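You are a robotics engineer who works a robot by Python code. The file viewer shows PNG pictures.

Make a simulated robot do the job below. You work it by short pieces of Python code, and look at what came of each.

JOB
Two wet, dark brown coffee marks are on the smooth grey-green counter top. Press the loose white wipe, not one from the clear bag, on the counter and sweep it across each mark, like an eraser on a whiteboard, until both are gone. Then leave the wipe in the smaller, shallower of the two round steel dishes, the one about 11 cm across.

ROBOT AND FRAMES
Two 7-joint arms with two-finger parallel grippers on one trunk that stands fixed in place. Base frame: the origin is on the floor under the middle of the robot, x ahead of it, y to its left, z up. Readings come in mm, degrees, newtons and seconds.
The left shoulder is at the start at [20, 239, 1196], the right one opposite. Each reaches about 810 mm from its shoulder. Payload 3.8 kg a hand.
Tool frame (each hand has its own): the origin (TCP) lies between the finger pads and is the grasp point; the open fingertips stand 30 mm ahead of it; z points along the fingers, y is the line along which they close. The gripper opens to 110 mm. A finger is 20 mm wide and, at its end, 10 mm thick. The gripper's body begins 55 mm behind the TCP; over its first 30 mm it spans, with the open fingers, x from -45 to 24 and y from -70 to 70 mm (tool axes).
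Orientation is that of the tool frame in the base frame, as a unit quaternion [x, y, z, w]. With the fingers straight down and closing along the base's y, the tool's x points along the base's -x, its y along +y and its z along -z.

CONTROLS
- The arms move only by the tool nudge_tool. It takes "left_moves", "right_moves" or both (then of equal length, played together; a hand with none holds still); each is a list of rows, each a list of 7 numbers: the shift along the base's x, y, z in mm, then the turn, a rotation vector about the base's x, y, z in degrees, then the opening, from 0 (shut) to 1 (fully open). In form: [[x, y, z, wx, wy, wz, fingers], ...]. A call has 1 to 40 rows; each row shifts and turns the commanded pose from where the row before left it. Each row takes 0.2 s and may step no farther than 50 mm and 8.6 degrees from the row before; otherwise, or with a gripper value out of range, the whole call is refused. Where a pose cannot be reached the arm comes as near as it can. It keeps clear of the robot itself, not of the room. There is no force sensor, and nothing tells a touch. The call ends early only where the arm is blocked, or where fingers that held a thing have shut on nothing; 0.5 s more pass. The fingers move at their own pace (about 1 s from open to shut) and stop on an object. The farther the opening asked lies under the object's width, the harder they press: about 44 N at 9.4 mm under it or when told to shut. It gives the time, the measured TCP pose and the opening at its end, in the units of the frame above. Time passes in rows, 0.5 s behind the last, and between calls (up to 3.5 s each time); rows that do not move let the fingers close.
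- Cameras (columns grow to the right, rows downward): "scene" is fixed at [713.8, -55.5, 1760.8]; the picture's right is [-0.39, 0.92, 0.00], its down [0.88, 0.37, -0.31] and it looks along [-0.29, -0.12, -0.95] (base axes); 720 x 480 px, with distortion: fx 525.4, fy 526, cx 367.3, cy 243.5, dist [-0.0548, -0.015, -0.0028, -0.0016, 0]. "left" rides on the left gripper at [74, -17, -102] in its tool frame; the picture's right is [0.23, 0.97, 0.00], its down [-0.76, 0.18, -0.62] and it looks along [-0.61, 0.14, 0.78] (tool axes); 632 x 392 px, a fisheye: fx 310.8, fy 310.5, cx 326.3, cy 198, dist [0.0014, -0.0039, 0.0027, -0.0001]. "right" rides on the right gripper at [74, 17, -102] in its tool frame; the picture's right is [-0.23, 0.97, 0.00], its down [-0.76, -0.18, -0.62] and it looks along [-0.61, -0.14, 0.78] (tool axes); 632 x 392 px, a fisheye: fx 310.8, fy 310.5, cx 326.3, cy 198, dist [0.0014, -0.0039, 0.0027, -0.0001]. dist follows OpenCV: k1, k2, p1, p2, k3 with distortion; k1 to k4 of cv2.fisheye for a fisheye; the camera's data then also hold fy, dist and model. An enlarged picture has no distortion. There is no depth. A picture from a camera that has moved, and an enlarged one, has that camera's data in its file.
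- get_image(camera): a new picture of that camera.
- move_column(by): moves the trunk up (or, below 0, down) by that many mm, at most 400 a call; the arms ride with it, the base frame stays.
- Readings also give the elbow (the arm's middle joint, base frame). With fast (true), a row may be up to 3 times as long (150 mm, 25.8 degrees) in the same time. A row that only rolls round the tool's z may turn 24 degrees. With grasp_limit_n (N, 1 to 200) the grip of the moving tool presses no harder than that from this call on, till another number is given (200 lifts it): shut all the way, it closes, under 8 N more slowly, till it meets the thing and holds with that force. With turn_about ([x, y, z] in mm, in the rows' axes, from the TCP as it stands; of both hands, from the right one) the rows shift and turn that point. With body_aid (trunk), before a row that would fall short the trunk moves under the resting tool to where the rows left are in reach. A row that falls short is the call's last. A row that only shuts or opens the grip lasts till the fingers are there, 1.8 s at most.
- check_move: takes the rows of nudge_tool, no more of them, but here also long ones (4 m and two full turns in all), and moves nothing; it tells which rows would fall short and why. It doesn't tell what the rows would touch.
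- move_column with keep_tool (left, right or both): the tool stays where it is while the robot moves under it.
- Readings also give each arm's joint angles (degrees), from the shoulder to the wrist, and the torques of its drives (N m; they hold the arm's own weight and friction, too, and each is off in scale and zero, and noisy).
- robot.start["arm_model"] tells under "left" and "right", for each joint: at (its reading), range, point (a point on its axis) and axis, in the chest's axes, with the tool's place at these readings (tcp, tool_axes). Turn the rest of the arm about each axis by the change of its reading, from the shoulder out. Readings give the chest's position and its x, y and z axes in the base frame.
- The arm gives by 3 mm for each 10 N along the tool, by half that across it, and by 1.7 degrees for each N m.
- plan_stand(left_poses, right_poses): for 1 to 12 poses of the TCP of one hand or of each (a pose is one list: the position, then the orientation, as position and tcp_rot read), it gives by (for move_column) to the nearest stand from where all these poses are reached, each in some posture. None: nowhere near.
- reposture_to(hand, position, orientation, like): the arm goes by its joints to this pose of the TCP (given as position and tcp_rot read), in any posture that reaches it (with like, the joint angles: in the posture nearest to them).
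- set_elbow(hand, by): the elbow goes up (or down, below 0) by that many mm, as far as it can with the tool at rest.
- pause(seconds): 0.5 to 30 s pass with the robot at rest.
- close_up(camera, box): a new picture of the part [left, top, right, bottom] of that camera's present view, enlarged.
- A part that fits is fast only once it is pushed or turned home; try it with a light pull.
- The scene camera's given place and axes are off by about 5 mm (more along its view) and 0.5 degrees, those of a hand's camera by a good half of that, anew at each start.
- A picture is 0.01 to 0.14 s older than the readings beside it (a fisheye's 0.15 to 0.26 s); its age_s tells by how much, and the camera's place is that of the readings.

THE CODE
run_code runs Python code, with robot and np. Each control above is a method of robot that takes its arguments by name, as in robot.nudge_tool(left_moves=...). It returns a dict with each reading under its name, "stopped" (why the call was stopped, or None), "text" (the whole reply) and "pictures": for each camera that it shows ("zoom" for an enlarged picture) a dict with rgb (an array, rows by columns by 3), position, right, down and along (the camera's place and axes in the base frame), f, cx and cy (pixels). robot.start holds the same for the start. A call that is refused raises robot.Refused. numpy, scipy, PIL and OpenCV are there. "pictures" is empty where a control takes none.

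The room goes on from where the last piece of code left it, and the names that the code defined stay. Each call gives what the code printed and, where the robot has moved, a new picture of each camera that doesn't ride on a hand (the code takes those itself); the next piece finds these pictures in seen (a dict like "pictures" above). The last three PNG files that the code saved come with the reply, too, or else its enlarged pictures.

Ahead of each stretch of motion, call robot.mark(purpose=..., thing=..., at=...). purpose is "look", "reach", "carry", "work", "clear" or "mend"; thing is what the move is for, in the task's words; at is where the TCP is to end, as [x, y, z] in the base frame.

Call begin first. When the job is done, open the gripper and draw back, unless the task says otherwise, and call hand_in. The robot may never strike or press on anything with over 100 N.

Request:
begin()

```text
The code runs in /workdir/runs/start0.
time: 0.0
left_position: [481.0, 71.2, 1145.8]
left_tcp_rot: [0.0, 1.0, 0.0, 0.0]
left_opening: 109.9
left_joint angles: [98.7, 18.5, -77.6, 80.8, -84.0, 106.2, -116.0]
left_joint torques: [18.92, 2.2, 6.64, 1.07, -0.12, -0.21, 0.24]
left_elbow: [331.7, 315.2, 1247.9]
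right_position: [409.2, -382.9, 1176.5]
right_tcp_rot: [0.0, 1.0, 0.0, 0.001]
right_opening: 110.1
right_joint angles: [101.2, 64.8, -73.8, 98.6, -80.6, 115.2, -143.4]
right_joint torques: [11.02, -0.63, 3.67, 0.41, 0.13, 0.04, 0.14]
right_elbow: [176.4, -518.4, 1233.2]
trunk travel left (down, up): [-292.0, 278.0]
chest position: [-0.4, 0.1, 1196.0]
chest axes: [[1.0, 0.0, 0.0], [0.0, 1.0, 0.0], [0.0, 0.0, 1.0]]
at 0 s; pictures: scene
```

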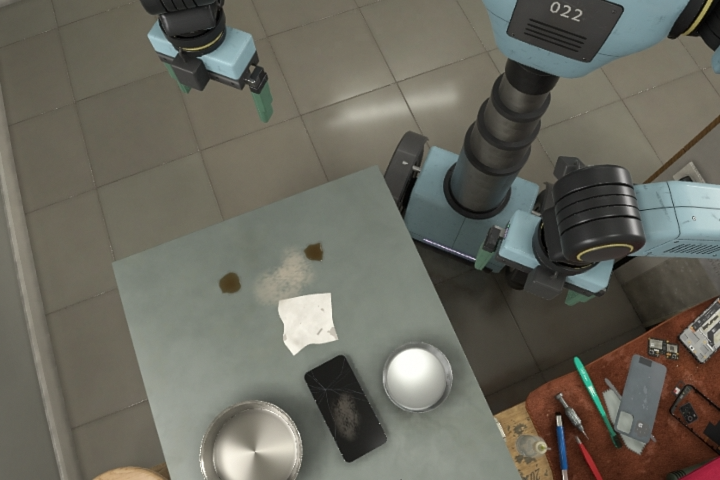

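```python
from PIL import Image
print(robot.start.keys())
print(robot.start['arm_model'])
s=robot.get_image(camera='scene')
p=s['pictures']['scene'];print({k:v for k,v in p.items() if k!='rgb'})
z=robot.close_up(camera='scene',box=[180,200,480,400])
print({k:v for k,v in z['pictures']['zoom'].items() if k!='rgb'}, z['pictures']['zoom']['rgb'].shape)
Image.fromarray(z['pictures']['zoom']['rgb']).save('z.png')
L=robot.get_image(camera='left');R=robot.get_image(camera='right')
for n,d in (('left',L),('right',R)):
    q=d['pictures'][n];print({k:v for k,v in q.items() if k!='rgb'})
    Image.fromarray(q['rgb']).resize((1264,784),Image.LANCZOS).save(n+'.png')
```

```text
dict_keys(['stopped', 'text', 'time', 'left_position', 'left_tcp_rot', 'left_opening', 'left_joint angles', 'left_joint torques', 'left_elbow', 'right_position', 'right_tcp_rot', 'right_opening', 'right_joint angles', 'right_joint torques', 'right_elbow', 'trunk travel left (down, up)', 'chest position', 'chest axes', 'pictures', 'arm_model'])
{'left': {'at': [98.73, 18.49, -77.6, 80.76, -83.99, 106.19, -115.95], 'range': [[-66.0, 170.0], [-23.0, 147.0], [-147.0, 147.0], [2.0, 144.0], [-164.0, 164.0], [-115.0, 115.0], [-172.0, 172.0]], 'point': [[20.0, 169.8, 0.0], [20.0, 238.8, 0.0], [110.7, 269.5, 13.9], [330.3, 313.6, 54.1], [396.4, 245.1, 83.6], [481.5, 70.3, 140.1], [481.5, 70.3, 85.1]], 'axis': [[0.0, -1.0, 0.0], [-0.1518, 0.0, 0.9884], [-0.9374, -0.3171, -0.1439], [0.2155, -0.2037, -0.955], [-0.4204, 0.8634, -0.279], [0.8991, 0.4378, -0.0001], [0.0001, 0.0002, 1.0]], 'slides': [False, False, False, False, False, False, False], 'tcp': [481.5, 70.3, -49.9], 'tool_axes': [[-1.0, -0.0002, 0.0001], [-0.0002, 1.0, -0.0002], [-0.0001, -0.0002, -1.0]]}, 'right': {'at': [101.2, 64.78, -73.79, 98.63, -80.58, 115.16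, -143.37], 'range': [[-66.0, 170.0], [-23.0, 147.0], [-147.0, 147.0], [2.0, 144.0], [-164.0, 164.0], [-115.0, 115.0], [-172.0, 172.0]], 'point': [[20.0, -169.8, 0.0], [20.0, -238.8, 0.0], [60.4, -326.3, 8.0], [178.4, -518.4, 39.8], [263.3, -491.6, 84.6], [410.2, -382.2, 170.7], [410.2, -382.2, 115.7]], 'axis': [[0.0, -1.0, 0.0], [0.1942, 0.0, -0.981], [0.418, -0.9047, 0.0828], [-0.4343, -0.119, 0.8929], [0.7262, 0.5403, 0.4252], [-0.5969, 0.8023, -0.0001], [0.0001, -0.0001, -1.0]], 'slides': [False, False, False, False, False, False, False], 'tcp': [410.2, -382.3, -19.3], 'tool_axes': [[-1.0, -0.0002, -0.0001], [-0.0002, 1.0, -0.0001], [0.0001, -0.0001, -1.0]]}}
{'position': array([ 713.8,  -55.5, 1760.8]), 'right': array([-0.3876,  0.9218,  0.    ]), 'down': array([ 0.8751,  0.368 , -0.3143]), 'along': array([-0.2897, -0.1218, -0.9493]), 'f': 525.4, 'cx': 367.3, 'cy': 243.5, 'fy': 526.0, 'dist': array([-0.0548, -0.015 , -0.0028, -0.0016,  0.    ]), 'model': 'radial', 'age_s': 0.088}
{'position': array([ 713.8,  -55.5, 1760.8]), 'right': array([-0.3876,  0.9218,  0.    ]), 'down': array([ 0.8751,  0.368 , -0.3143]), 'along': array([-0.2897, -0.1218, -0.9493]), 'f': 1245.7, 'cx': 449.6, 'cy': 104.3, 'age_s': 0.088} (482, 720, 3)
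{'position': array([ 406.2,   53. , 1248.1]), 'right': array([-2.263e-01,  9.741e-01,  7.000e-04]), 'down': array([0.762 , 0.1766, 0.623 ]), 'along': array([ 0.6067,  0.1415, -0.7822]), 'f': 310.8, 'cx': 326.3, 'cy': 198.0, 'fy': 310.5, 'dist': array([ 0.0014, -0.0039,  0.0027, -0.0001]), 'model': 'fisheye', 'age_s': 0.215}
{'position': array([ 336. , -364.1, 1278.5]), 'right': array([ 2.276e-01,  9.738e-01, -2.000e-04]), 'down': array([ 0.7615, -0.1779,  0.6233]), 'along': array([ 0.6069, -0.1419, -0.782 ]), 'f': 310.8, 'cx': 326.3, 'cy': 198.0, 'fy': 310.5, 'dist': array([ 0.0014, -0.0039,  0.0027, -0.0001]), 'model': 'fisheye', 'age_s': 0.207}
at 0 s; pictures: z.png, left.png, right.png
```

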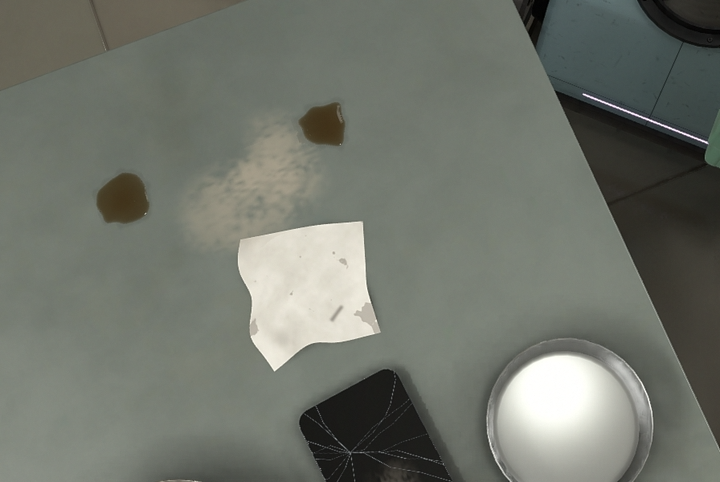

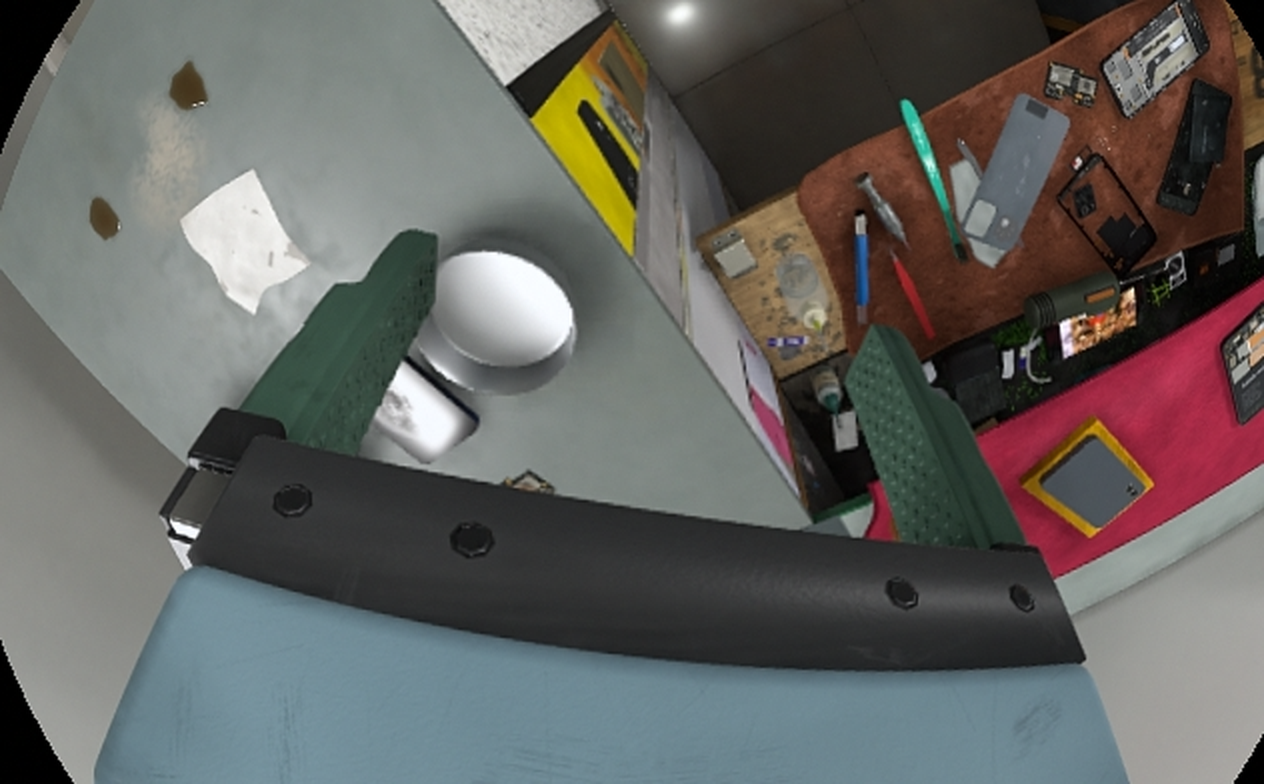

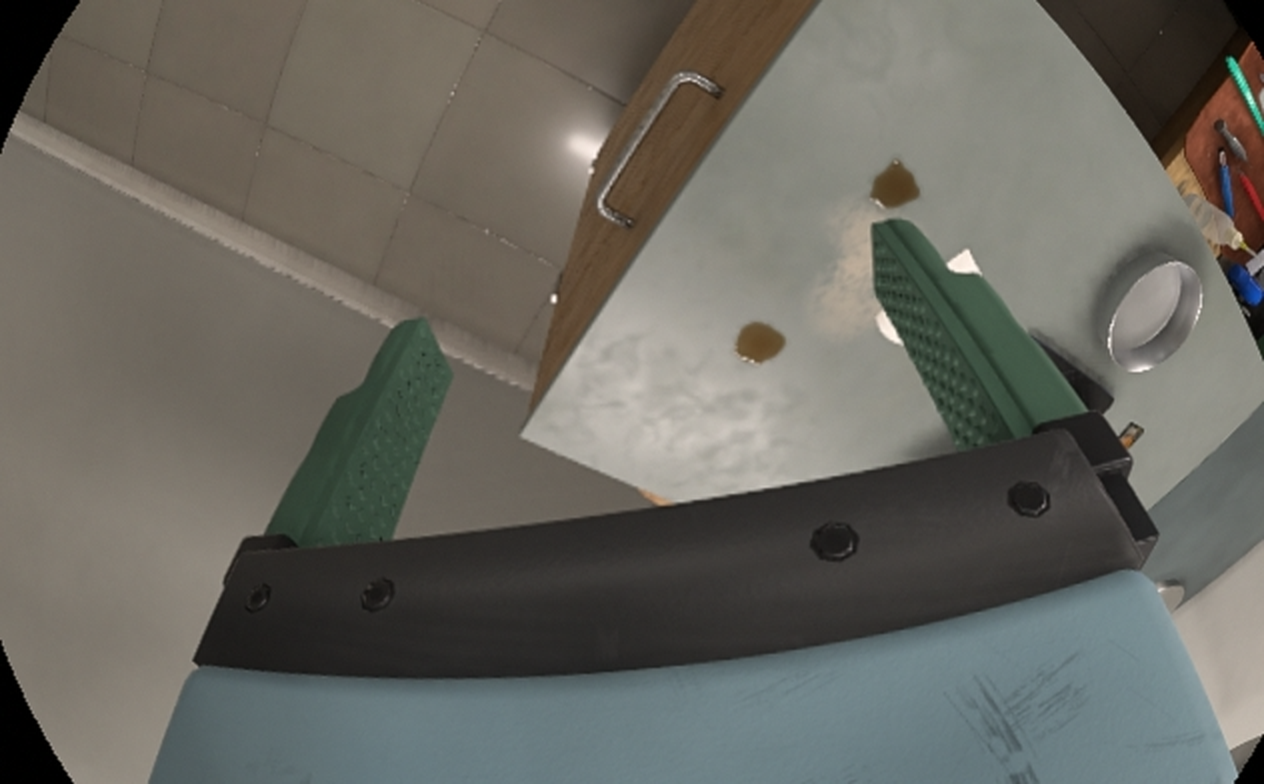

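```python
import cv2
from scipy.spatial.transform import Rotation as Rot
S0=s['pictures']['scene'];L0=L['pictures']['left'];R0=R['pictures']['right'];Z0=z['pictures']['zoom']
def Kof(c): return np.array([[c['f'],0,c['cx']],[0,c.get('fy',c['f']),c['cy']],[0,0,1.]])
def ray(c,uv):
    pt=np.array([[uv]],float);m=c.get('model')
    if m=='fisheye': n=cv2.fisheye.undistortPoints(pt,Kof(c),np.array(c['dist'],float))[0,0]
    elif m=='radial': n=cv2.undistortPoints(pt,Kof(c),np.array(c['dist'],float))[0,0]
    else: n=np.array([(uv[0]-c['cx'])/c['f'],(uv[1]-c['cy'])/c.get('fy',c['f'])])
    d=n[0]*np.array(c['right'])+n[1]*np.array(c['down'])+np.array(c['along'])
    return np.array(c['position'],float),d/np.linalg.norm(d)
def onz(c,uv,zz):
    o,d=ray(c,uv);return o+d*(zz-o[2])/d[2]
def tri(*obs):
    A=np.zeros((3,3));b=np.zeros(3);rs=[ray(c,uv) for c,uv in obs]
    for o,d in rs:
        M=np.eye(3)-np.outer(d,d);A+=M;b+=M@o
    x=np.linalg.solve(A,b)
    return x.round(1),[round(float(np.linalg.norm(np.cross(x-o,d))),1) for o,d in rs]
def proj(c,P):
    v=np.array(P,float)-c['position'];q=np.array([v@c['right'],v@c['down'],v@c['along']]);m=c.get('model')
    if m=='fisheye': return cv2.fisheye.projectPoints(q.reshape(1,1,3),np.zeros(3),np.zeros(3),Kof(c),np.array(c['dist'],float))[0][0,0]
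    return cv2.projectPoints(q.reshape(1,1,3),np.zeros(3),np.zeros(3),Kof(c),np.array(c.get('dist',np.zeros(5)),float))[0][0,0]
h=lambda u,v:(u/2-.25,v/2-.25)
print('m1',tri((Z0,(323,124)),(L0,h(188,88)),(R0,h(895,185))))
print('m2',tri((Z0,(123,198)),(L0,h(104,218)),(R0,h(760,342))))
print('m1',tri((L0,h(188,88)),(R0,h(895,185))))
print('m2',tri((L0,h(104,218)),(R0,h(760,342))))
for a,b in [((363,222),(253,170)),((240,239),(181,220)),((275,371),(254,313)),((380,333),(309,264))]:
    print(tri((Z0,a),(L0,h(*b))))
def zoom(cam,box,name):
    q=robot.close_up(camera=cam,box=box)['pictures']['zoom'];Image.fromarray(q['rgb']).save(name+'.png');return q
ZS=zoom('scene',[260,280,360,370],'a')
ZL=zoom('left',[70,70,180,170],'b')
ZD=zoom('scene',[170,320,480,480],'c')
```

```text
m1 (array([ 497.1, -239.7,  895. ]), [6.3, 1.8, 5.4])
m2 (array([ 604. , -348.6,  893.3]), [6.1, 1.7, 4.7])
m1 (array([ 495.4, -235.6,  896.4]), [1.6, 1.6])
m2 (array([ 602.2, -344.2,  894.6]), [0.6, 0.6])
(array([ 554.8, -188.6,  889.6]), [1.8, 1.8])
(array([ 600.3, -264.1,  887.5]), [2.6, 2.6])
(array([ 673.6, -201.8,  888.5]), [1.8, 1.8])
(array([ 621.8, -145.6,  890.2]), [1.6, 1.6])
at 0 s; pictures: a.png, b.png, c.png
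```

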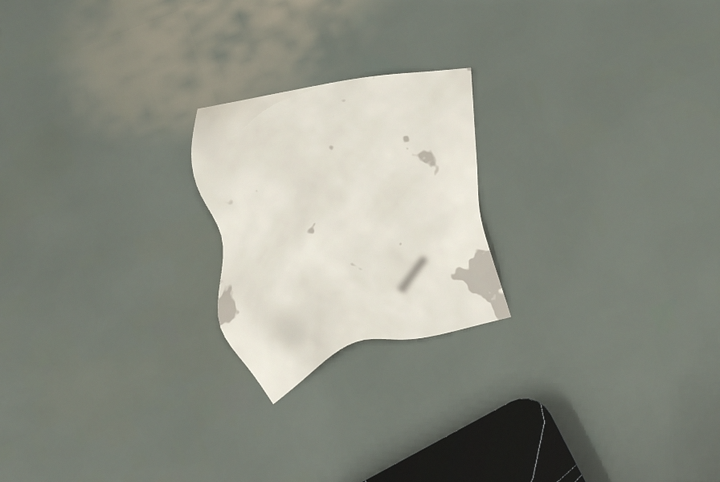

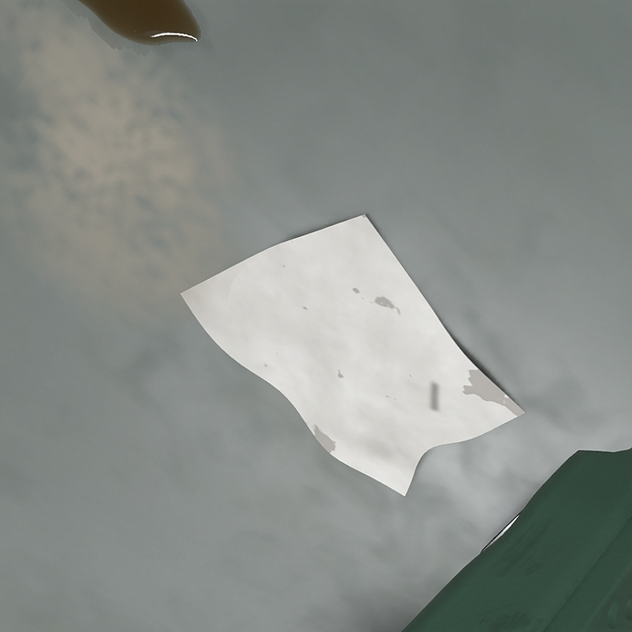

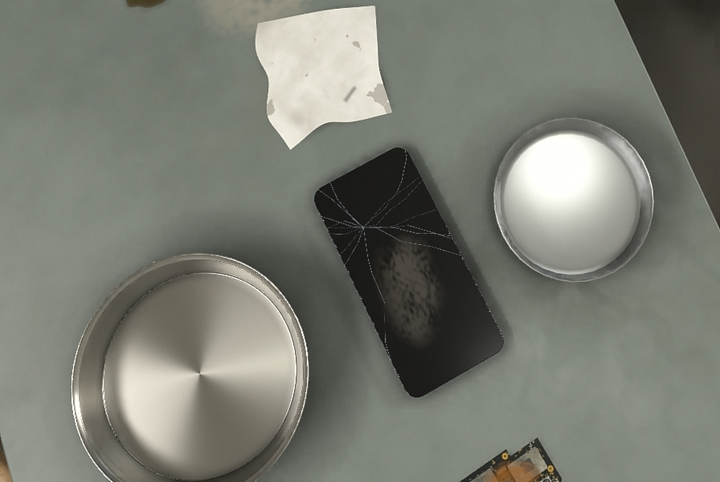

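```python
F=[((470,69),(365,214)),((198,108),(181,293)),((274,404),(405,495)),((511,317),(524,412)),((406,139),(356,291)),((428,157),(384,302)),((331,147),(305,308)),((343,100),(283,266)),((311,229),(340,374)),((231,202),(266,366)),((412,274),(434,396)),((400,243),(410,375)),((352,264),(387,396)),((228,305),(325,438))]
for a,b in F: print(a,tri((ZS,a),(ZL,b)))
ZM=zoom('scene',[205,225,340,315],'a')
ZML=zoom('left',[25,15,145,135],'b')
ZMR=zoom('right',[355,65,505,195],'c')
for uv in [(112,263),(378,166),(521,478),(168,478)]: print(onz(S0,uv,890))
for uv in [(494,200),(654,200),(574,118),(574,282)]: print('dish',onz(ZD,uv,915))
for uv in [(313,188),(404,145),(507,355),(411,400)]: print('phone',onz(ZD,uv,898))
for uv in [(71,385),(309,370),(195,254)]: print('bigdish',onz(ZD,uv,940))
```

```text
(470, 69) (array([ 554.7, -189.2,  888. ]), [2.0, 2.0])
(198, 108) (array([ 600.2, -263.5,  888.8]), [2.3, 2.3])
(274, 404) (array([ 674.3, -201.2,  889.2]), [2.4, 2.4])
(511, 317) (array([ 621.7, -144.8,  889.6]), [2.3, 2.3])
(406, 139) (array([ 583.7, -198.1,  890.4]), [2.3, 2.3])
(428, 157) (array([ 586.2, -189.3,  889.7]), [2.3, 2.3])
(331, 147) (array([ 595.2, -218.9,  889.9]), [2.3, 2.3])
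(343, 100) (array([ 580. , -221.9,  890.3]), [2.2, 2.2])
(311, 229) (array([ 621.1, -213.7,  889.2]), [2.4, 2.4])
(231, 202) (array([ 623.4, -240.3,  890.4]), [2.4, 2.4])
(412, 274) (array([ 621.8, -178.4,  890.7]), [2.4, 2.4])
(400, 243) (array([ 614.5, -185.9,  890.6]), [2.4, 2.4])
(352, 264) (array([ 626.2, -197. ,  890.4]), [2.4, 2.4])
(228, 305) (array([ 652.6, -227.3,  889.3]), [2.5, 2.5])
[ 654.38763231 -563.78056216  890.        ]
[ 302.45374239 -207.10437303  890.        ]
[708.68984696 201.15644883 890.        ]
[ 921.5393567  -303.14362376  890.        ]
dish [650.80727973 -55.41888989 915.        ]
dish [608.1718777   45.97768801 915.        ]
dish [577.29694603 -24.82368084 915.        ]
dish [679.5403447   14.55749437 915.        ]
phone [ 691.30835177 -175.89369247  898.        ]
phone [ 639.20312931 -128.82396564  898.        ]
phone [740.09212432  -8.85752277 898.        ]
phone [790.90613479 -57.36248391 898.        ]
bigdish [ 863.0131422 -260.4573404  940.       ]
bigdish [ 796.18413716 -124.46253589  940.        ]
bigdish [ 760.86715237 -223.72662043  940.        ]
at 0 s; pictures: a.png, b.png, c.png
```

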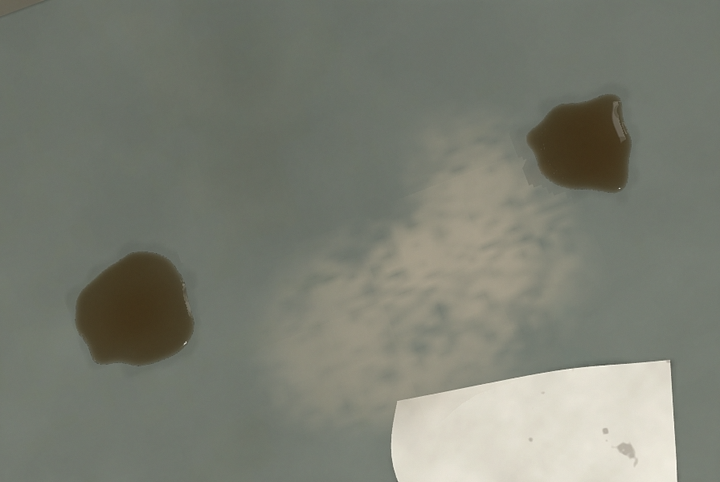

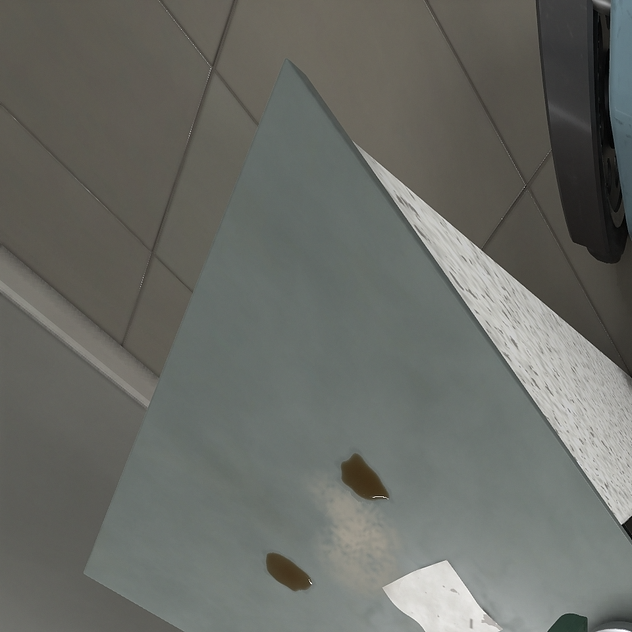

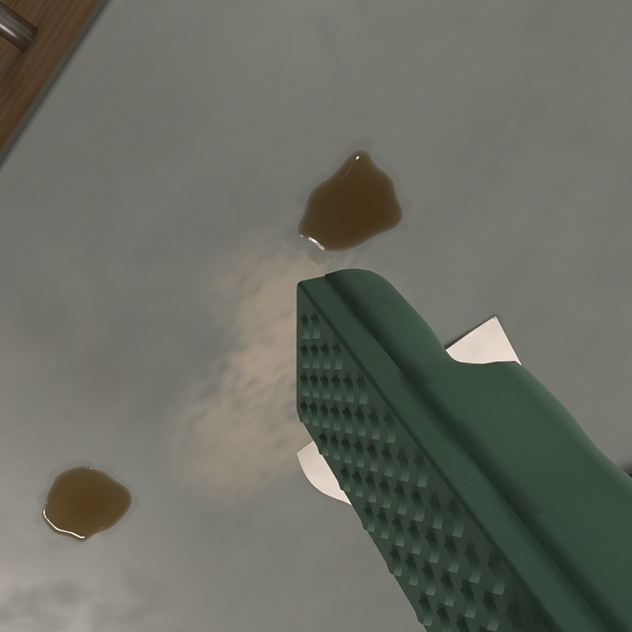

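```python
def chk(rows,**k):
    r=robot.check_move(right_moves=rows,**k);print(r['text']);return r
r=chk([[201,180,-216,0,0,35,.42],[0,0,-42,0,0,0,.42],[-150,5,0,0,0,0,0],[180,-185,0,0,0,0,0]])
r=chk([[201,180,-216,0,0,35,.42],[0,0,30,0,0,0,0],[19,198,0,0,0,0,0]])
r=chk([[201,180,-216,0,0,35,.42],[0,0,30,0,0,0,0],[19,198,0,6,-15,0,0],[0,0,-45,0,0,0,0]])
```

```text
right hand would fall short: row 1, 2, 3, 4 (row 1: joint 7 at its end (1 is at the shoulder); short by 69.0 mm and 7.0 degrees; no clear posture reaches the last pose from here; it does with the tool turned by [-5.0, -30.0, 0.0] degrees about the base axes; with body_aid the robot looks for a place from which the rows are in reach)
right hand would fall short: row 1, 2, 3 (row 1: joint 7 at its end (1 is at the shoulder); short by 69.0 mm and 7.0 degrees; no clear posture reaches the last pose from here; it does with the tool turned by [17.0, -25.0, 0.0] degrees about the base axes; with body_aid the robot looks for a place from which the rows are in reach)
right hand would fall short: row 1, 2, 3 (row 1: joint 7 at its end (1 is at the shoulder); short by 69.0 mm and 7.0 degrees; another posture of the arm reaches the last pose; with body_aid the robot looks for a place from which the rows are in reach)
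at 0 s; pictures: scene
```

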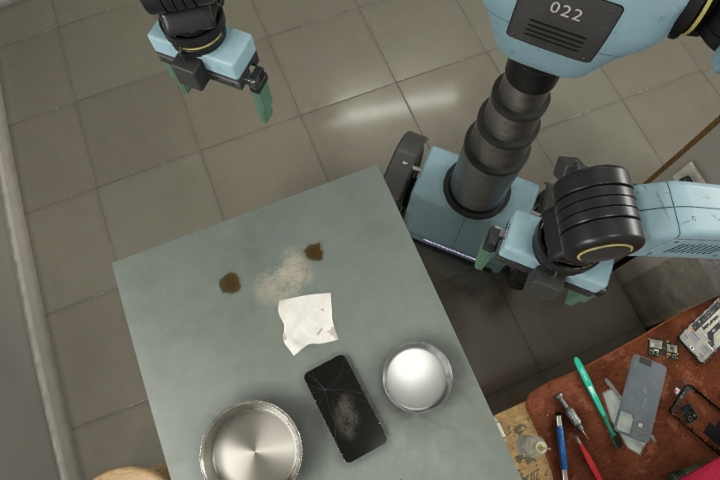

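```python
def quat(yaw,tilt=(0,0,0)):
    return (Rot.from_rotvec(tilt,degrees=True)*Rot.from_euler('z',yaw,degrees=True)*Rot.from_quat([0,1,0,0]))
for yaw in (0,-55,-145):
    print(yaw)
    r=chk([[201,180,-216,0,0,yaw,.42],[0,0,-42,0,0,0,.42],[-150,5,0,0,0,0,0],[180,-185,0,0,0,0,0]])
for P in ([610,-203,920],[497,-238,920],[603,-346,920],[630,-375,920],[629,-5,950]):
    for t in (0,-10,-20):
        print(P,t,robot.plan_stand(right_poses=[P+list(quat(-55,(0,t,0)).as_quat())])['text'])
```

```text
0
right hand would fall short: row 4 (row 4: joint 7 at its end (1 is at the shoulder); short by 41.0 mm and 0.0 degrees; no clear posture reaches the last pose from here; it does with the tool turned by [0.0, -30.0, 0.0] degrees about the base axes; with body_aid the robot looks for a place from which the rows are in reach)
-55
right hand would fall short: row 4 (row 4: the arm is stretched; short by 25.0 mm and 0.0 degrees; no clear posture reaches the last pose from here; it does with the tool turned by [-5.0, -30.0, 0.0] degrees about the base axes; with body_aid the robot looks for a place from which the rows are in reach)
-145
right hand would fall short: row 4 (row 4: the arm is stretched; short by 25.0 mm and 0.0 degrees; no clear posture reaches the last pose from here; it does with the tool turned by [-5.0, -30.0, 0.0] degrees about the base axes; with body_aid the robot looks for a place from which the rows are in reach)
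[610, -203, 920] 0 by: -100.0
[610, -203, 920] -10 by: -100.0
[610, -203, 920] -20 by: -100.0
[497, -238, 920] 0 by: 0.0
[497, -238, 920] -10 by: 0.0
[497, -238, 920] -20 by: 0.0
[603, -346, 920] 0 by: None
[603, -346, 920] -10 by: -100.0
[603, -346, 920] -20 by: -100.0
[630, -375, 920] 0 by: None
[630, -375, 920] -10 by: None
[630, -375, 920] -20 by: -100.0
[629, -5, 950] 0 by: None
[629, -5, 950] -10 by: None
[629, -5, 950] -20 by: None
at 0 s; pictures: scene
```

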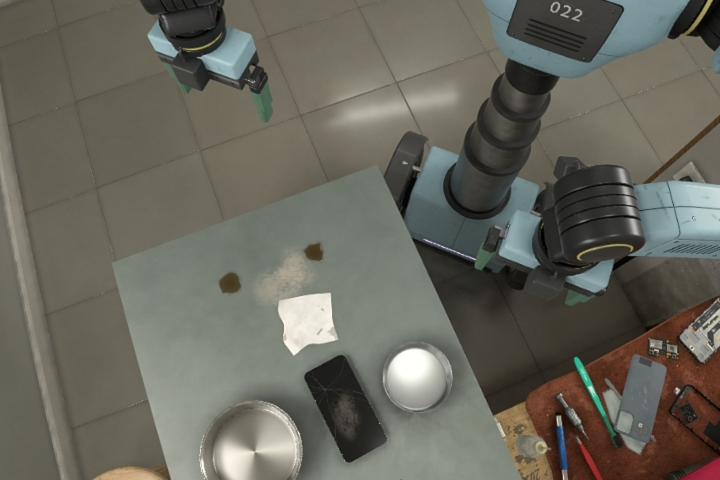

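```python
cmdP=np.array(robot.start['right_position'],float);cmdR=Rot.from_quat(robot.start['right_tcp_rot']);cmdG=1.0
def rows_to(P,Rr=None,G=None,n=None,P0=None,R0_=None,G0=None,vmax=40,wmax=7):
    P0=cmdP if P0 is None else P0;Ra=cmdR if R0_ is None else R0_;G0=cmdG if G0 is None else G0
    Rr=Ra if Rr is None else Rr;G=G0 if G is None else G
    d=np.array(P,float)-P0;w=(Rr*Ra.inv()).as_rotvec(degrees=True)
    if n is None: n=int(max(1,np.ceil(1.5*np.linalg.norm(d)/vmax),np.ceil(1.5*np.linalg.norm(w)/wmax)))
    t=np.linspace(0,1,n+1);u=3*t**2-2*t**3
    return [[*(d*(u[i+1]-u[i])),*(w*(u[i+1]-u[i])),float(np.clip(G0+(G-G0)*u[i+1],0,1))] for i in range(n)]
def play(rows,**k):
    global cmdP,cmdR,cmdG,last
    rows=[[float(x) for x in r] for r in rows]
    last=robot.nudge_tool(right_moves=rows,**k)
    for r in rows:
        cmdP=cmdP+np.array(r[:3]);cmdR=Rot.from_rotvec(r[3:6],degrees=True)*cmdR;cmdG=r[6]
    print('stop',last['stopped'],'t',last['time'],'cmd',cmdP.round(1),'pos',last['right_position'],'open',last['right_opening'],'rot err',(Rot.from_quat(last['right_tcp_rot'])*cmdR.inv()).as_rotvec(degrees=True).round(2))
    print('  q',last['right_joint angles'],'tau',last['right_joint torques'],'chest',last['chest position'])
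    return last
W=onz(ZS,(350,213),891);print(W,onz(ZL,(355,348),893))
P=[608,-203,955]
rows=rows_to(P,quat(-55),38/110)
c=chk([[float(x) for x in r] for r in rows])
if 'fall short' not in c['text']:
    robot.mark(purpose='reach',thing='loose white wipe',at=[608,-203,922])
    play(rows)
    R1=robot.get_image(camera='right')['pictures']['right']
    Image.fromarray(R1['rgb']).resize((1264,784),Image.LANCZOS).save('right.png')
```

```text
[ 610.54348564 -206.20204585  891.        ] [ 607.2670906  -200.23856522  893.        ]
every row is in reach
stop None t 3.3 cmd [ 608. -203.  955.] pos [609.9, -203.0, 954.8] open 39.3 rot err [0.   0.   0.13]
  q [85.0, 18.8, -89.4, 46.5, -92.8, 86.1, -97.3] tau [18.65, 1.6, 2.76, 1.29, 0.05, -0.04, 0.19] chest [-0.3, -0.7, 1193.0]
at 3 s; pictures: scene, right.png
```

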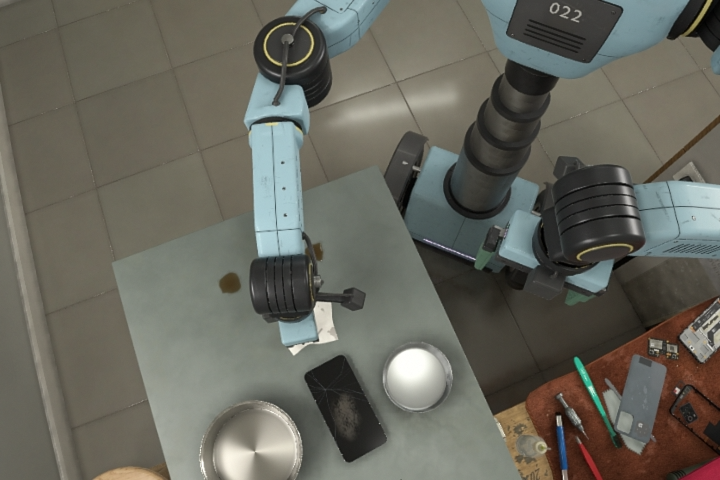

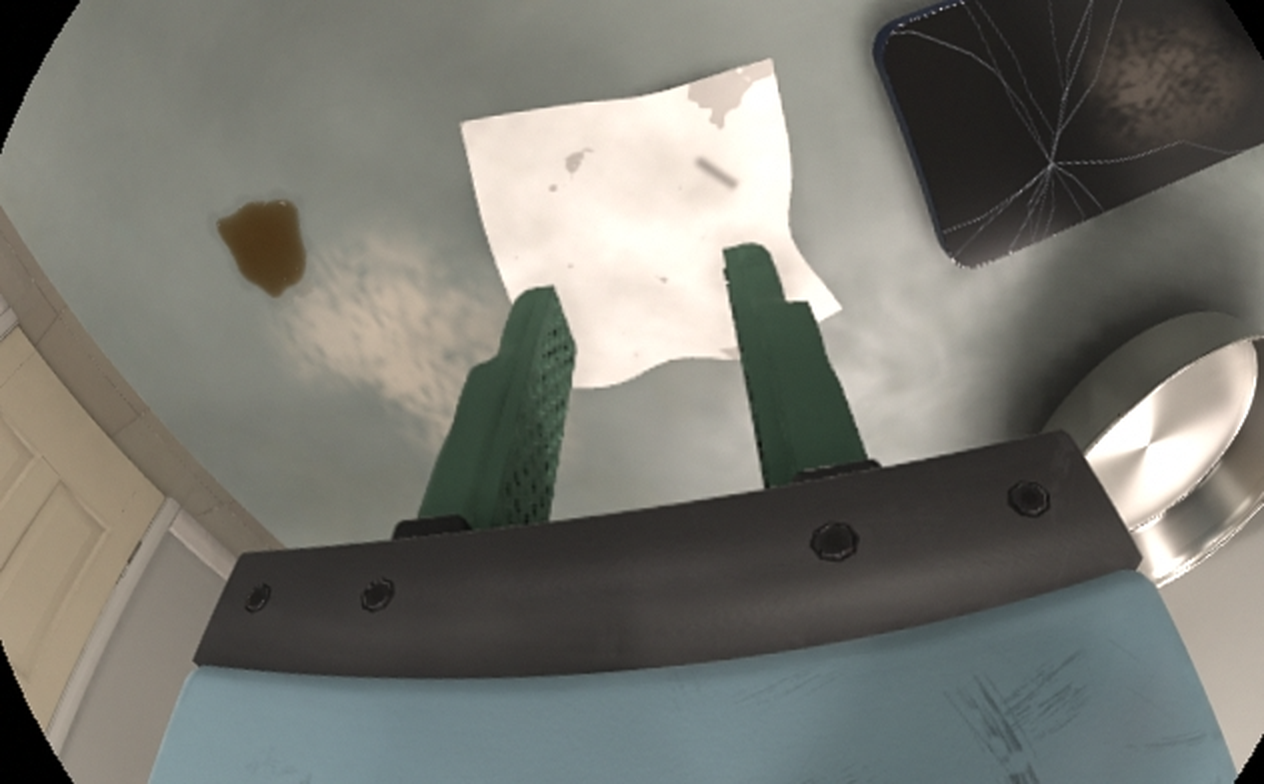

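```python
R1=robot.get_image(camera='right')['pictures']['right']
G=[((470,69),(365,214),(461,124)),((274,404),(405,495),(842,308)),((511,317),(524,412),(772,59)),((406,139),(356,291),(553,188)),((428,157),(384,302),(574,161)),((331,147),(305,308),(570,266)),((343,100),(283,266),(516,256)),((311,229),(340,374),(663,279)),((412,274),(434,396),(717,172))]
for a,b,c in G: print(tri((ZL,b),(R1,h(*c))),tri((ZS,a),(ZL,b),(R1,h(*c))))
print('A R0-R1',tri((ZMR,(497,316)),(R1,h(461,124))), tri((ZMR,(497,316)),(ZL,(365,214))))
print('B',tri((ZMR,(297,453)),(ZL,(181,293))))
print('m1',tri((ZMR,(352,205)),(R1,h(266,245))),tri((ZML,(364,477)),(R1,h(266,245))))
ZL1=zoom('left',[60,50,220,210],'b')
ZR1=zoom('right',[200,10,450,220],'c')
```

```text
(array([ 550. , -181. ,  900.6]), [1.9, 1.9]) (array([ 551.9, -186.5,  893.1]), [4.2, 2.9, 4.6])
(array([ 673.4, -198.4,  890.5]), [1.0, 1.0]) (array([ 674.2, -200.8,  888.6]), [2.8, 2.2, 1.2])
(array([ 616.7, -138.8,  897.9]), [1.2, 1.2]) (array([ 619.8, -142.6,  891.4]), [4.0, 2.0, 3.8])
(array([ 578.2, -189.5,  902.6]), [1.9, 1.9]) (array([ 581.2, -196.5,  892.4]), [3.4, 3.3, 4.3])
(array([ 581. , -181.4,  901. ]), [1.7, 1.7]) (array([ 583.8, -187.6,  891.5]), [3.5, 3.1, 4.1])
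(array([ 589.4, -209.5,  902.4]), [1.9, 1.9]) (array([ 593. , -218.1,  890.7]), [2.6, 3.5, 3.8])
(array([ 574.3, -211.3,  903.9]), [1.6, 1.6]) (array([ 577.4, -220.3,  892.1]), [3.2, 3.4, 4.4])
(array([ 615.4, -205.7,  899.5]), [1.7, 1.7]) (array([ 619.7, -213.5,  888.4]), [2.3, 3.2, 2.8])
(array([ 616.3, -171.4,  899.9]), [1.4, 1.4]) (array([ 620.2, -177.1,  890.6]), [3.3, 2.8, 3.5])
A R0-R1 (array([ 548.9, -181.8,  902.1]), [0.6, 0.6]) (array([ 550.7, -179.9,  899. ]), [0.5, 0.5])
B (array([ 596.7, -254.1,  897. ]), [0.1, 0.1])
m1 (array([ 494.3, -236.3,  899.5]), [0.8, 0.8]) (array([ 494.8, -235.9,  897.8]), [1.7, 1.7])
at 3 s; pictures: b.png, c.png
```

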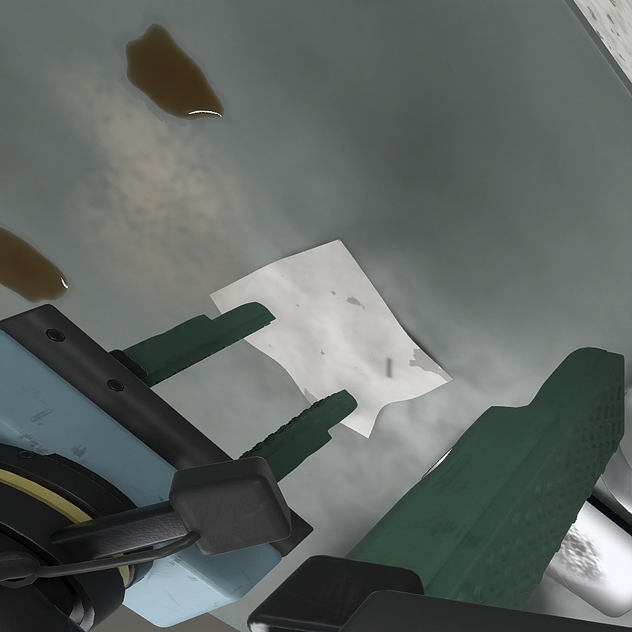

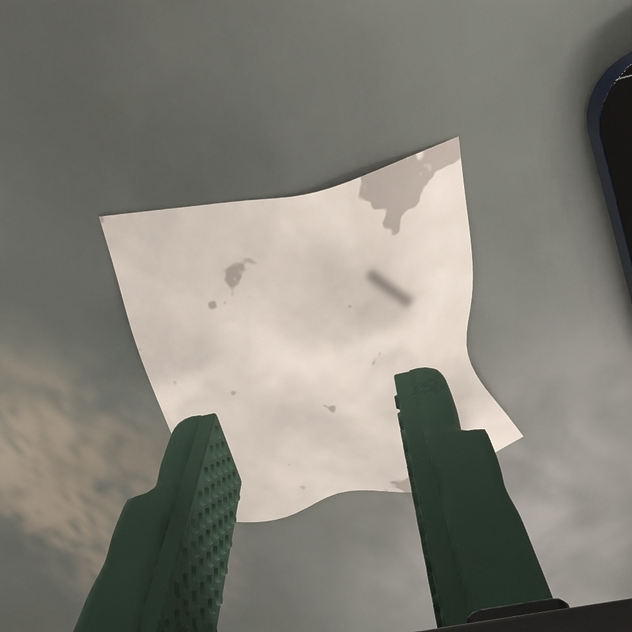

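```python
from scipy.optimize import least_squares
pts={
'A':[('s',ZS,(470.5,68.5)),('l',ZL,(365.5,214)),('r',ZR1,(99.5,216)),('r',ZMR,(497,316))],
'B':[('s',ZS,(198,108)),('l',ZL,(181,293)),('r',ZMR,(297,453))],
'C':[('s',ZS,(274,404)),('l',ZL,(405,495)),('r',ZR1,(523,437))],
'D':[('s',ZS,(511,317)),('l',ZL,(524,412)),('r',ZR1,(458.5,137))],
'd1':[('s',ZS,(406,139)),('l',ZL,(356,291)),('r',ZR1,(212.5,305))],
'd2':[('s',ZS,(331,147)),('l',ZL,(305,308)),('r',ZR1,(233,393))],
'd3':[('s',ZS,(343,100)),('l',ZL,(283,266)),('r',ZR1,(175,382))],
'd4':[('s',ZS,(311,230)),('l',ZL,(340,375)),('r',ZR1,(332,408.5))],
'd5':[('s',ZS,(412,274)),('l',ZL,(434,396)),('r',ZR1,(390,288))],
'd6':[('s',ZS,(400,243)),('l',ZL,(410,375)),('r',ZR1,(350,306))],
'd7':[('s',ZS,(231,202)),('l',ZL,(266,366)),('r',ZR1,(303,487))],
'm1':[('s',ZM,(585,144)),('l',ZML,(364,477)),('r',ZMR,(352,205)),('r',R1,h(266,245))],
'm2':[('s',ZM,(135,311)),('l',ZML,(288,571)),('r',ZMR,(85,502))],
'c1':[('s',S0,(112,263)),('l',ZML,(84,572)),('r',R0,h(520,435))],
'c2':[('s',S0,(378,166)),('l',ZML,(289,59))],
}
def corr(c,x):
    c2=dict(c);M=np.array([c['right'],c['down'],c['along']]).T
    M2=M@Rot.from_rotvec(x[3:],degrees=True).as_matrix()
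    c2['position']=np.array(c['position'])+M@x[:3];c2['right'],c2['down'],c2['along']=M2.T;return c2
print(ZL['along'],L0['along'],ZR1['along'],R1['along'])
base={id(ZL):L0,id(ZML):L0,id(ZL1):L0,id(ZMR):R0,id(ZR1):R1}
def corr(c,x,b=None):
    b=base.get(id(c),c) if b is None else b
    c2=dict(c);M=np.array([b['right'],b['down'],b['along']]).T
    Rw=Rot.from_rotvec(M@x[3:],degrees=True)
    c2['position']=np.array(c['position'])+M@x[:3]
    for k in ('right','down','along'): c2[k]=Rw.apply(np.array(c[k]))
    return c2
names=list(pts);ci={'s':0,'l':1,'r':2}
X0=np.concatenate([np.zeros(18)]+[tri(*[(c,uv) for _,c,uv in pts[n]])[0] for n in names])
def res(X):
    r=[*(X[:6]/[4,4,7,.4,.4,.4]),*(X[6:12]/[2,2,3,.25,.25,.25]),*(X[12:18]/[2,2,3,.25,.25,.25])]
    Ps=X[18:].reshape(-1,3)
    for n,Pp in zip(names,Ps):
        for k,c,uv in pts[n]:
            o,d=ray(corr(c,X[6*ci[k]:6*ci[k]+6]),uv)
            sg=1.2 if n[0]=='c' else (.6 if n[0]=='m' or c is ZMR else .3)
            r+=list(np.cross(Pp-o,d)/sg)
    zs=np.array([Ps[names.index(n),2] for n in('m1','m2','c1','c2')]);r+=list((zs-zs.mean())/.5)
    return np.array(r)
sol=least_squares(res,X0);XC=sol.x[:18].reshape(3,6);print(XC.round(2),sol.cost)
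cov=np.linalg.inv(sol.jac.T@sol.jac);sd=np.sqrt(np.diag(cov))[18:].reshape(-1,3)
for n,Pp,e in zip(names,sol.x[18:].reshape(-1,3),sd): print(n,Pp.round(1),e.round(1))
```

```text
[ 0.6067  0.1415 -0.7822] [ 0.6067  0.1415 -0.7822] [ 0.2336 -0.5786 -0.7814] [ 0.2336 -0.5786 -0.7814]
[[ 2.69  0.16  2.81  0.2   0.35 -0.03]
 [-0.1  -0.75 -2.38 -0.04 -0.26 -0.03]
 [ 0.42 -0.01  0.37 -0.04 -0.16 -0.09]] 11.7177316691413
A [ 549.2 -182.4  901.1] [1.  1.1 2.2]
B [ 594.  -255.8  900.7] [1.  1.1 2.2]
C [ 667.  -195.2  900.7] [1.  1.1 2.2]
D [ 615.2 -139.7  901.3] [1.1 1.1 2.2]
d1 [ 577.9 -191.5  902.8] [1.  1.1 2.2]
d2 [ 589.1 -211.9  902.2] [1.  1.1 2.2]
d3 [ 574.3 -214.6  902.5] [1.  1.1 2.2]
d4 [ 614.9 -206.9  901.3] [1.  1.1 2.2]
d5 [ 615.2 -172.4  902.5] [1.  1.1 2.2]
d6 [ 608.1 -179.7  902.5] [1.  1.1 2.2]
d7 [ 616.7 -233.1  902.1] [1.  1.1 2.2]
m1 [ 493.8 -237.2  898.6] [1.1 1.1 2.2]
m2 [ 599.5 -345.6  898.5] [1.1 1.1 2.2]
c1 [ 647.3 -551.5  898.4] [1.5 1.6 2.3]
c2 [ 299.4 -199.9  898.6] [2.  1.7 2.3]
at 3 s; pictures: none, as the robot has not moved
```

```python
cS=lambda c:corr(c,XC[0],S0)
cL=lambda c:corr(c,XC[1],c)
cR=lambda c:corr(c,XC[2],c)
W=onz(cS(ZS),(350,213),902);print(W)
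robot.mark(purpose='reach',thing='loose white wipe',at=[604,-199,930])
play(rows_to([603.5,-199,930.5],n=5))
ZL2=zoom('left',[80,70,180,170],'b')
ZR2=zoom('right',[200,10,450,260],'c')
```

```text
[ 605.508492   -197.95738469  902.        ]
stop None t 5.0 cmd [ 603.5 -199.   930.5] pos [604.2, -197.8, 929.8] open 38.2 rot err [-0.05 -0.1   0.13]
  q [82.9, 19.2, -89.9, 48.3, -93.7, 83.8, -95.8] tau [17.12, 0.92, 2.49, 0.85, 0.15, 0.03, 0.09] chest [-0.4, -0.5, 1193.0]
at 5 s; pictures: scene, b.png, c.png
```

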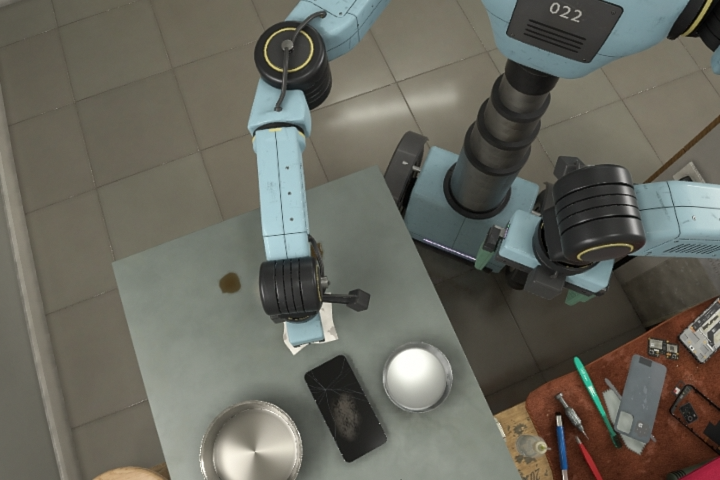

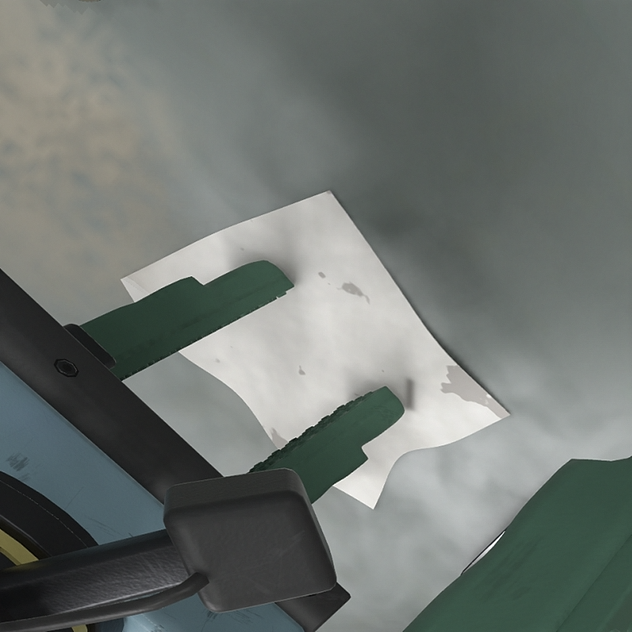

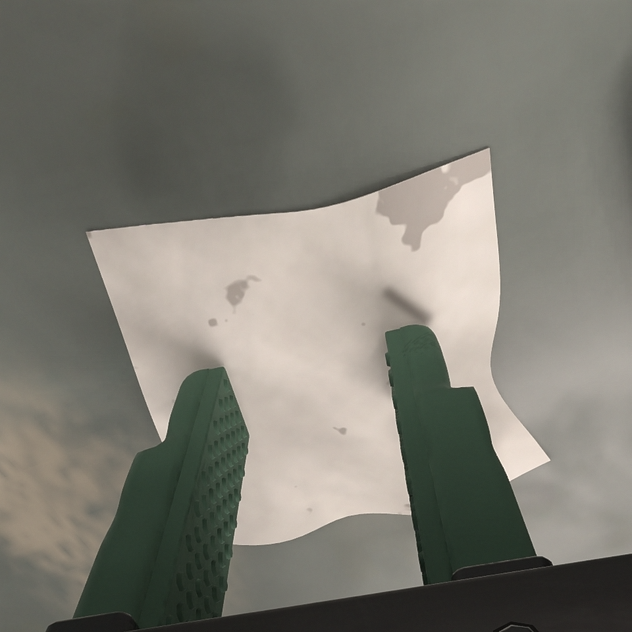

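```python
for n,a,b in [('tip1',(293,286),(223,367)),('tip2',(386,387),(386,331)),('d1',(322,274),(213,322.5)),('d4',(302,371),(342,431)),('d5',(409,394),(408,306)),('A',(330,190),(86,231)),('D',(510,414),(490,147)),('C',(374,509),(550,461))]:
    print(n,tri((cL(ZL2),a),(cR(ZR2),b)))
for n,a,b in [('d1',(212.5,305),(213,322.5)),('d4',(332,408.5),(342,431)),('A',(99.5,216),(86,231)),('C',(523,437),(550,461))]:
    print(n,tri((cR(ZR1),a),(cR(ZR2),b)))
for i in range(3):
    g=robot.get_image(camera='scene');print(g.get('right_position'),g.get('right_joint torques'))
```

```text
tip1 (array([ 581.2, -199.3,  904.9]), [0.3, 0.3])
tip2 (array([ 611.2, -178. ,  904.7]), [0.4, 0.4])
d1 (array([ 576.2, -191.2,  902.1]), [0.4, 0.4])
d4 (array([ 613.2, -206.7,  902. ]), [0.4, 0.4])
d5 (array([ 613.6, -172.2,  902.5]), [0.2, 0.2])
A (array([ 547.8, -181.7,  902.9]), [0.4, 0.4])
D (array([ 613.8, -139.5,  902.1]), [0.2, 0.2])
C (array([ 669.1, -198.4,  896.9]), [0.2, 0.2])
d1 (array([ 576.9, -194.8,  895. ]), [0.8, 0.8])
d4 (array([ 614.5, -208.1,  899.6]), [0.9, 0.9])
A (array([ 548.7, -181.8,  903.4]), [0.9, 0.9])
C (array([ 666.8, -196. ,  900.6]), [0.7, 0.7])
None None
None None
None None
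at 5 s; pictures: none, as the robot has not moved
```

```python
robot.mark(purpose='reach',thing='loose white wipe',at=[603.5,-199,928])
play([[0,0,-2.5,0,0,0,cmdG]])
ZL3=zoom('left',[80,70,180,170],'b')
ZR3=zoom('right',[200,10,450,260],'c')
```

```text
stop None t 5.3 cmd [ 603.5 -199.   928. ] pos [604.2, -197.9, 929.8] open 38.2 rot err [-0.05 -0.1   0.13]
  q [82.8, 19.2, -89.9, 48.2, -93.7, 83.8, -95.9] tau [14.81, 0.79, 2.07, 0.91, 0.12, -0.11, 0.09] chest [-0.7, -0.4, 1193.1]
at 5 s; pictures: scene, b.png, c.png
```

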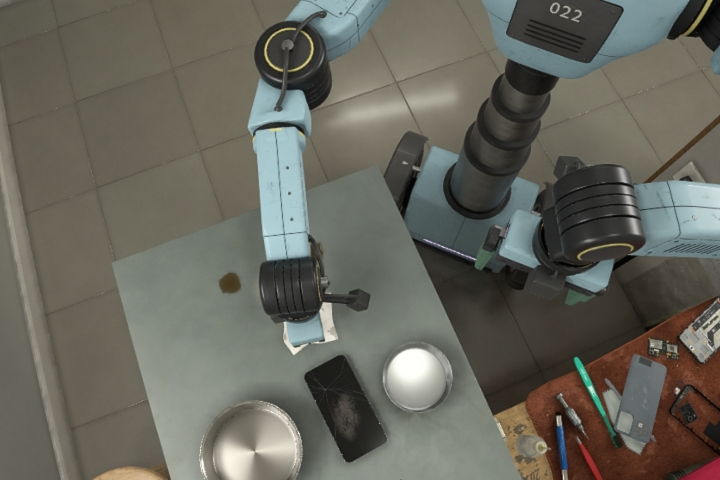

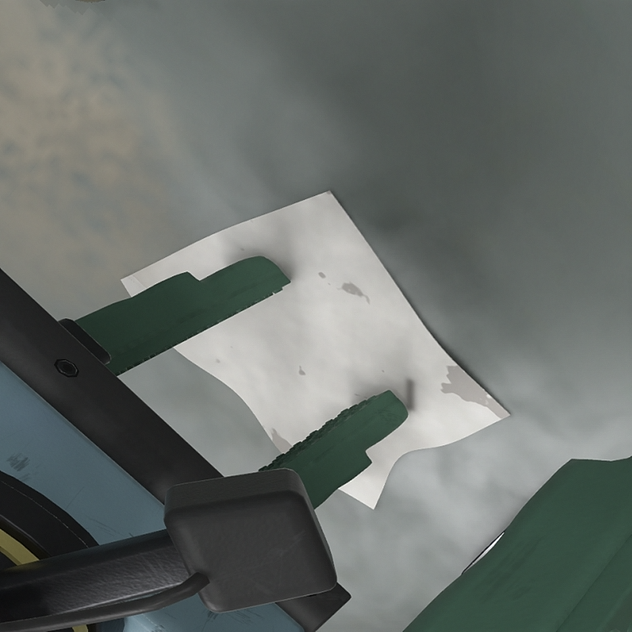

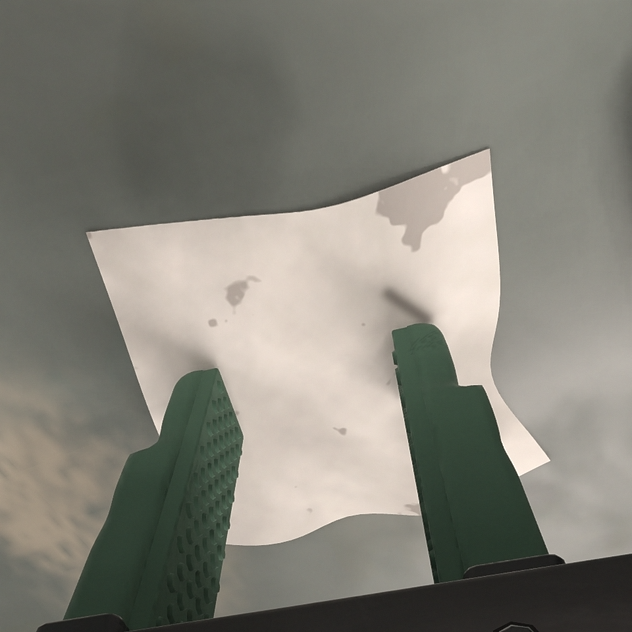

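```python
print(last['text'])
robot.mark(purpose='reach',thing='loose white wipe',at=[603.5,-199,929])
play([[0,0,0,0,0,0,g] for g in (.27,.2,.13,.06,0,0,0)])
ZL4=zoom('left',[80,70,180,170],'b')
ZR4=zoom('right',[200,10,450,260],'c')
```

```text
time: 5.3
left_position: [480.5, 71.3, 1146.0]
left_tcp_rot: [0.0, 1.0, 0.0, 0.0]
left_opening: 109.9
left_joint angles: [98.9, 18.4, -77.5, 80.6, -83.9, 106.3, -116.0]
left_joint torques: [18.85, 2.39, 6.49, 0.76, -0.09, -0.2, 0.25]
left_elbow: [329.3, 314.6, 1248.1]
right_position: [604.2, -197.9, 929.8]
right_tcp_rot: [0.461, 0.888, 0.0, 0.001]
right_opening: 38.2
right_joint angles: [82.8, 19.2, -89.9, 48.2, -93.7, 83.8, -95.9]
right_joint torques: [14.81, 0.79, 2.07, 0.91, 0.12, -0.11, 0.09]
right_elbow: [330.6, -314.2, 1152.7]
right joints allow a turn about the tool's z of: [270.0, -70.0]
trunk travel left (down, up): [-292.0, 278.0]
chest position: [-0.7, -0.4, 1193.1]
chest axes: [[1.0, 0.0, 0.0005], [0.0, 1.0, -0.0001], [-0.0005, 0.0001, 1.0]]
stop None t 12.5 cmd [ 603.5 -199.   928. ] pos [604.5, -197.9, 929.8] open 1.7 rot err [ 0.2  -0.11  0.23]
  q [82.8, 19.2, -89.8, 48.1, -93.5, 83.7, -96.1] tau [15.41, 1.68, 1.9, 0.84, -0.04, -0.02, 0.12] chest [-0.7, -0.3, 1193.0]
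at 13 s; pictures: scene, b.png, c.png
```

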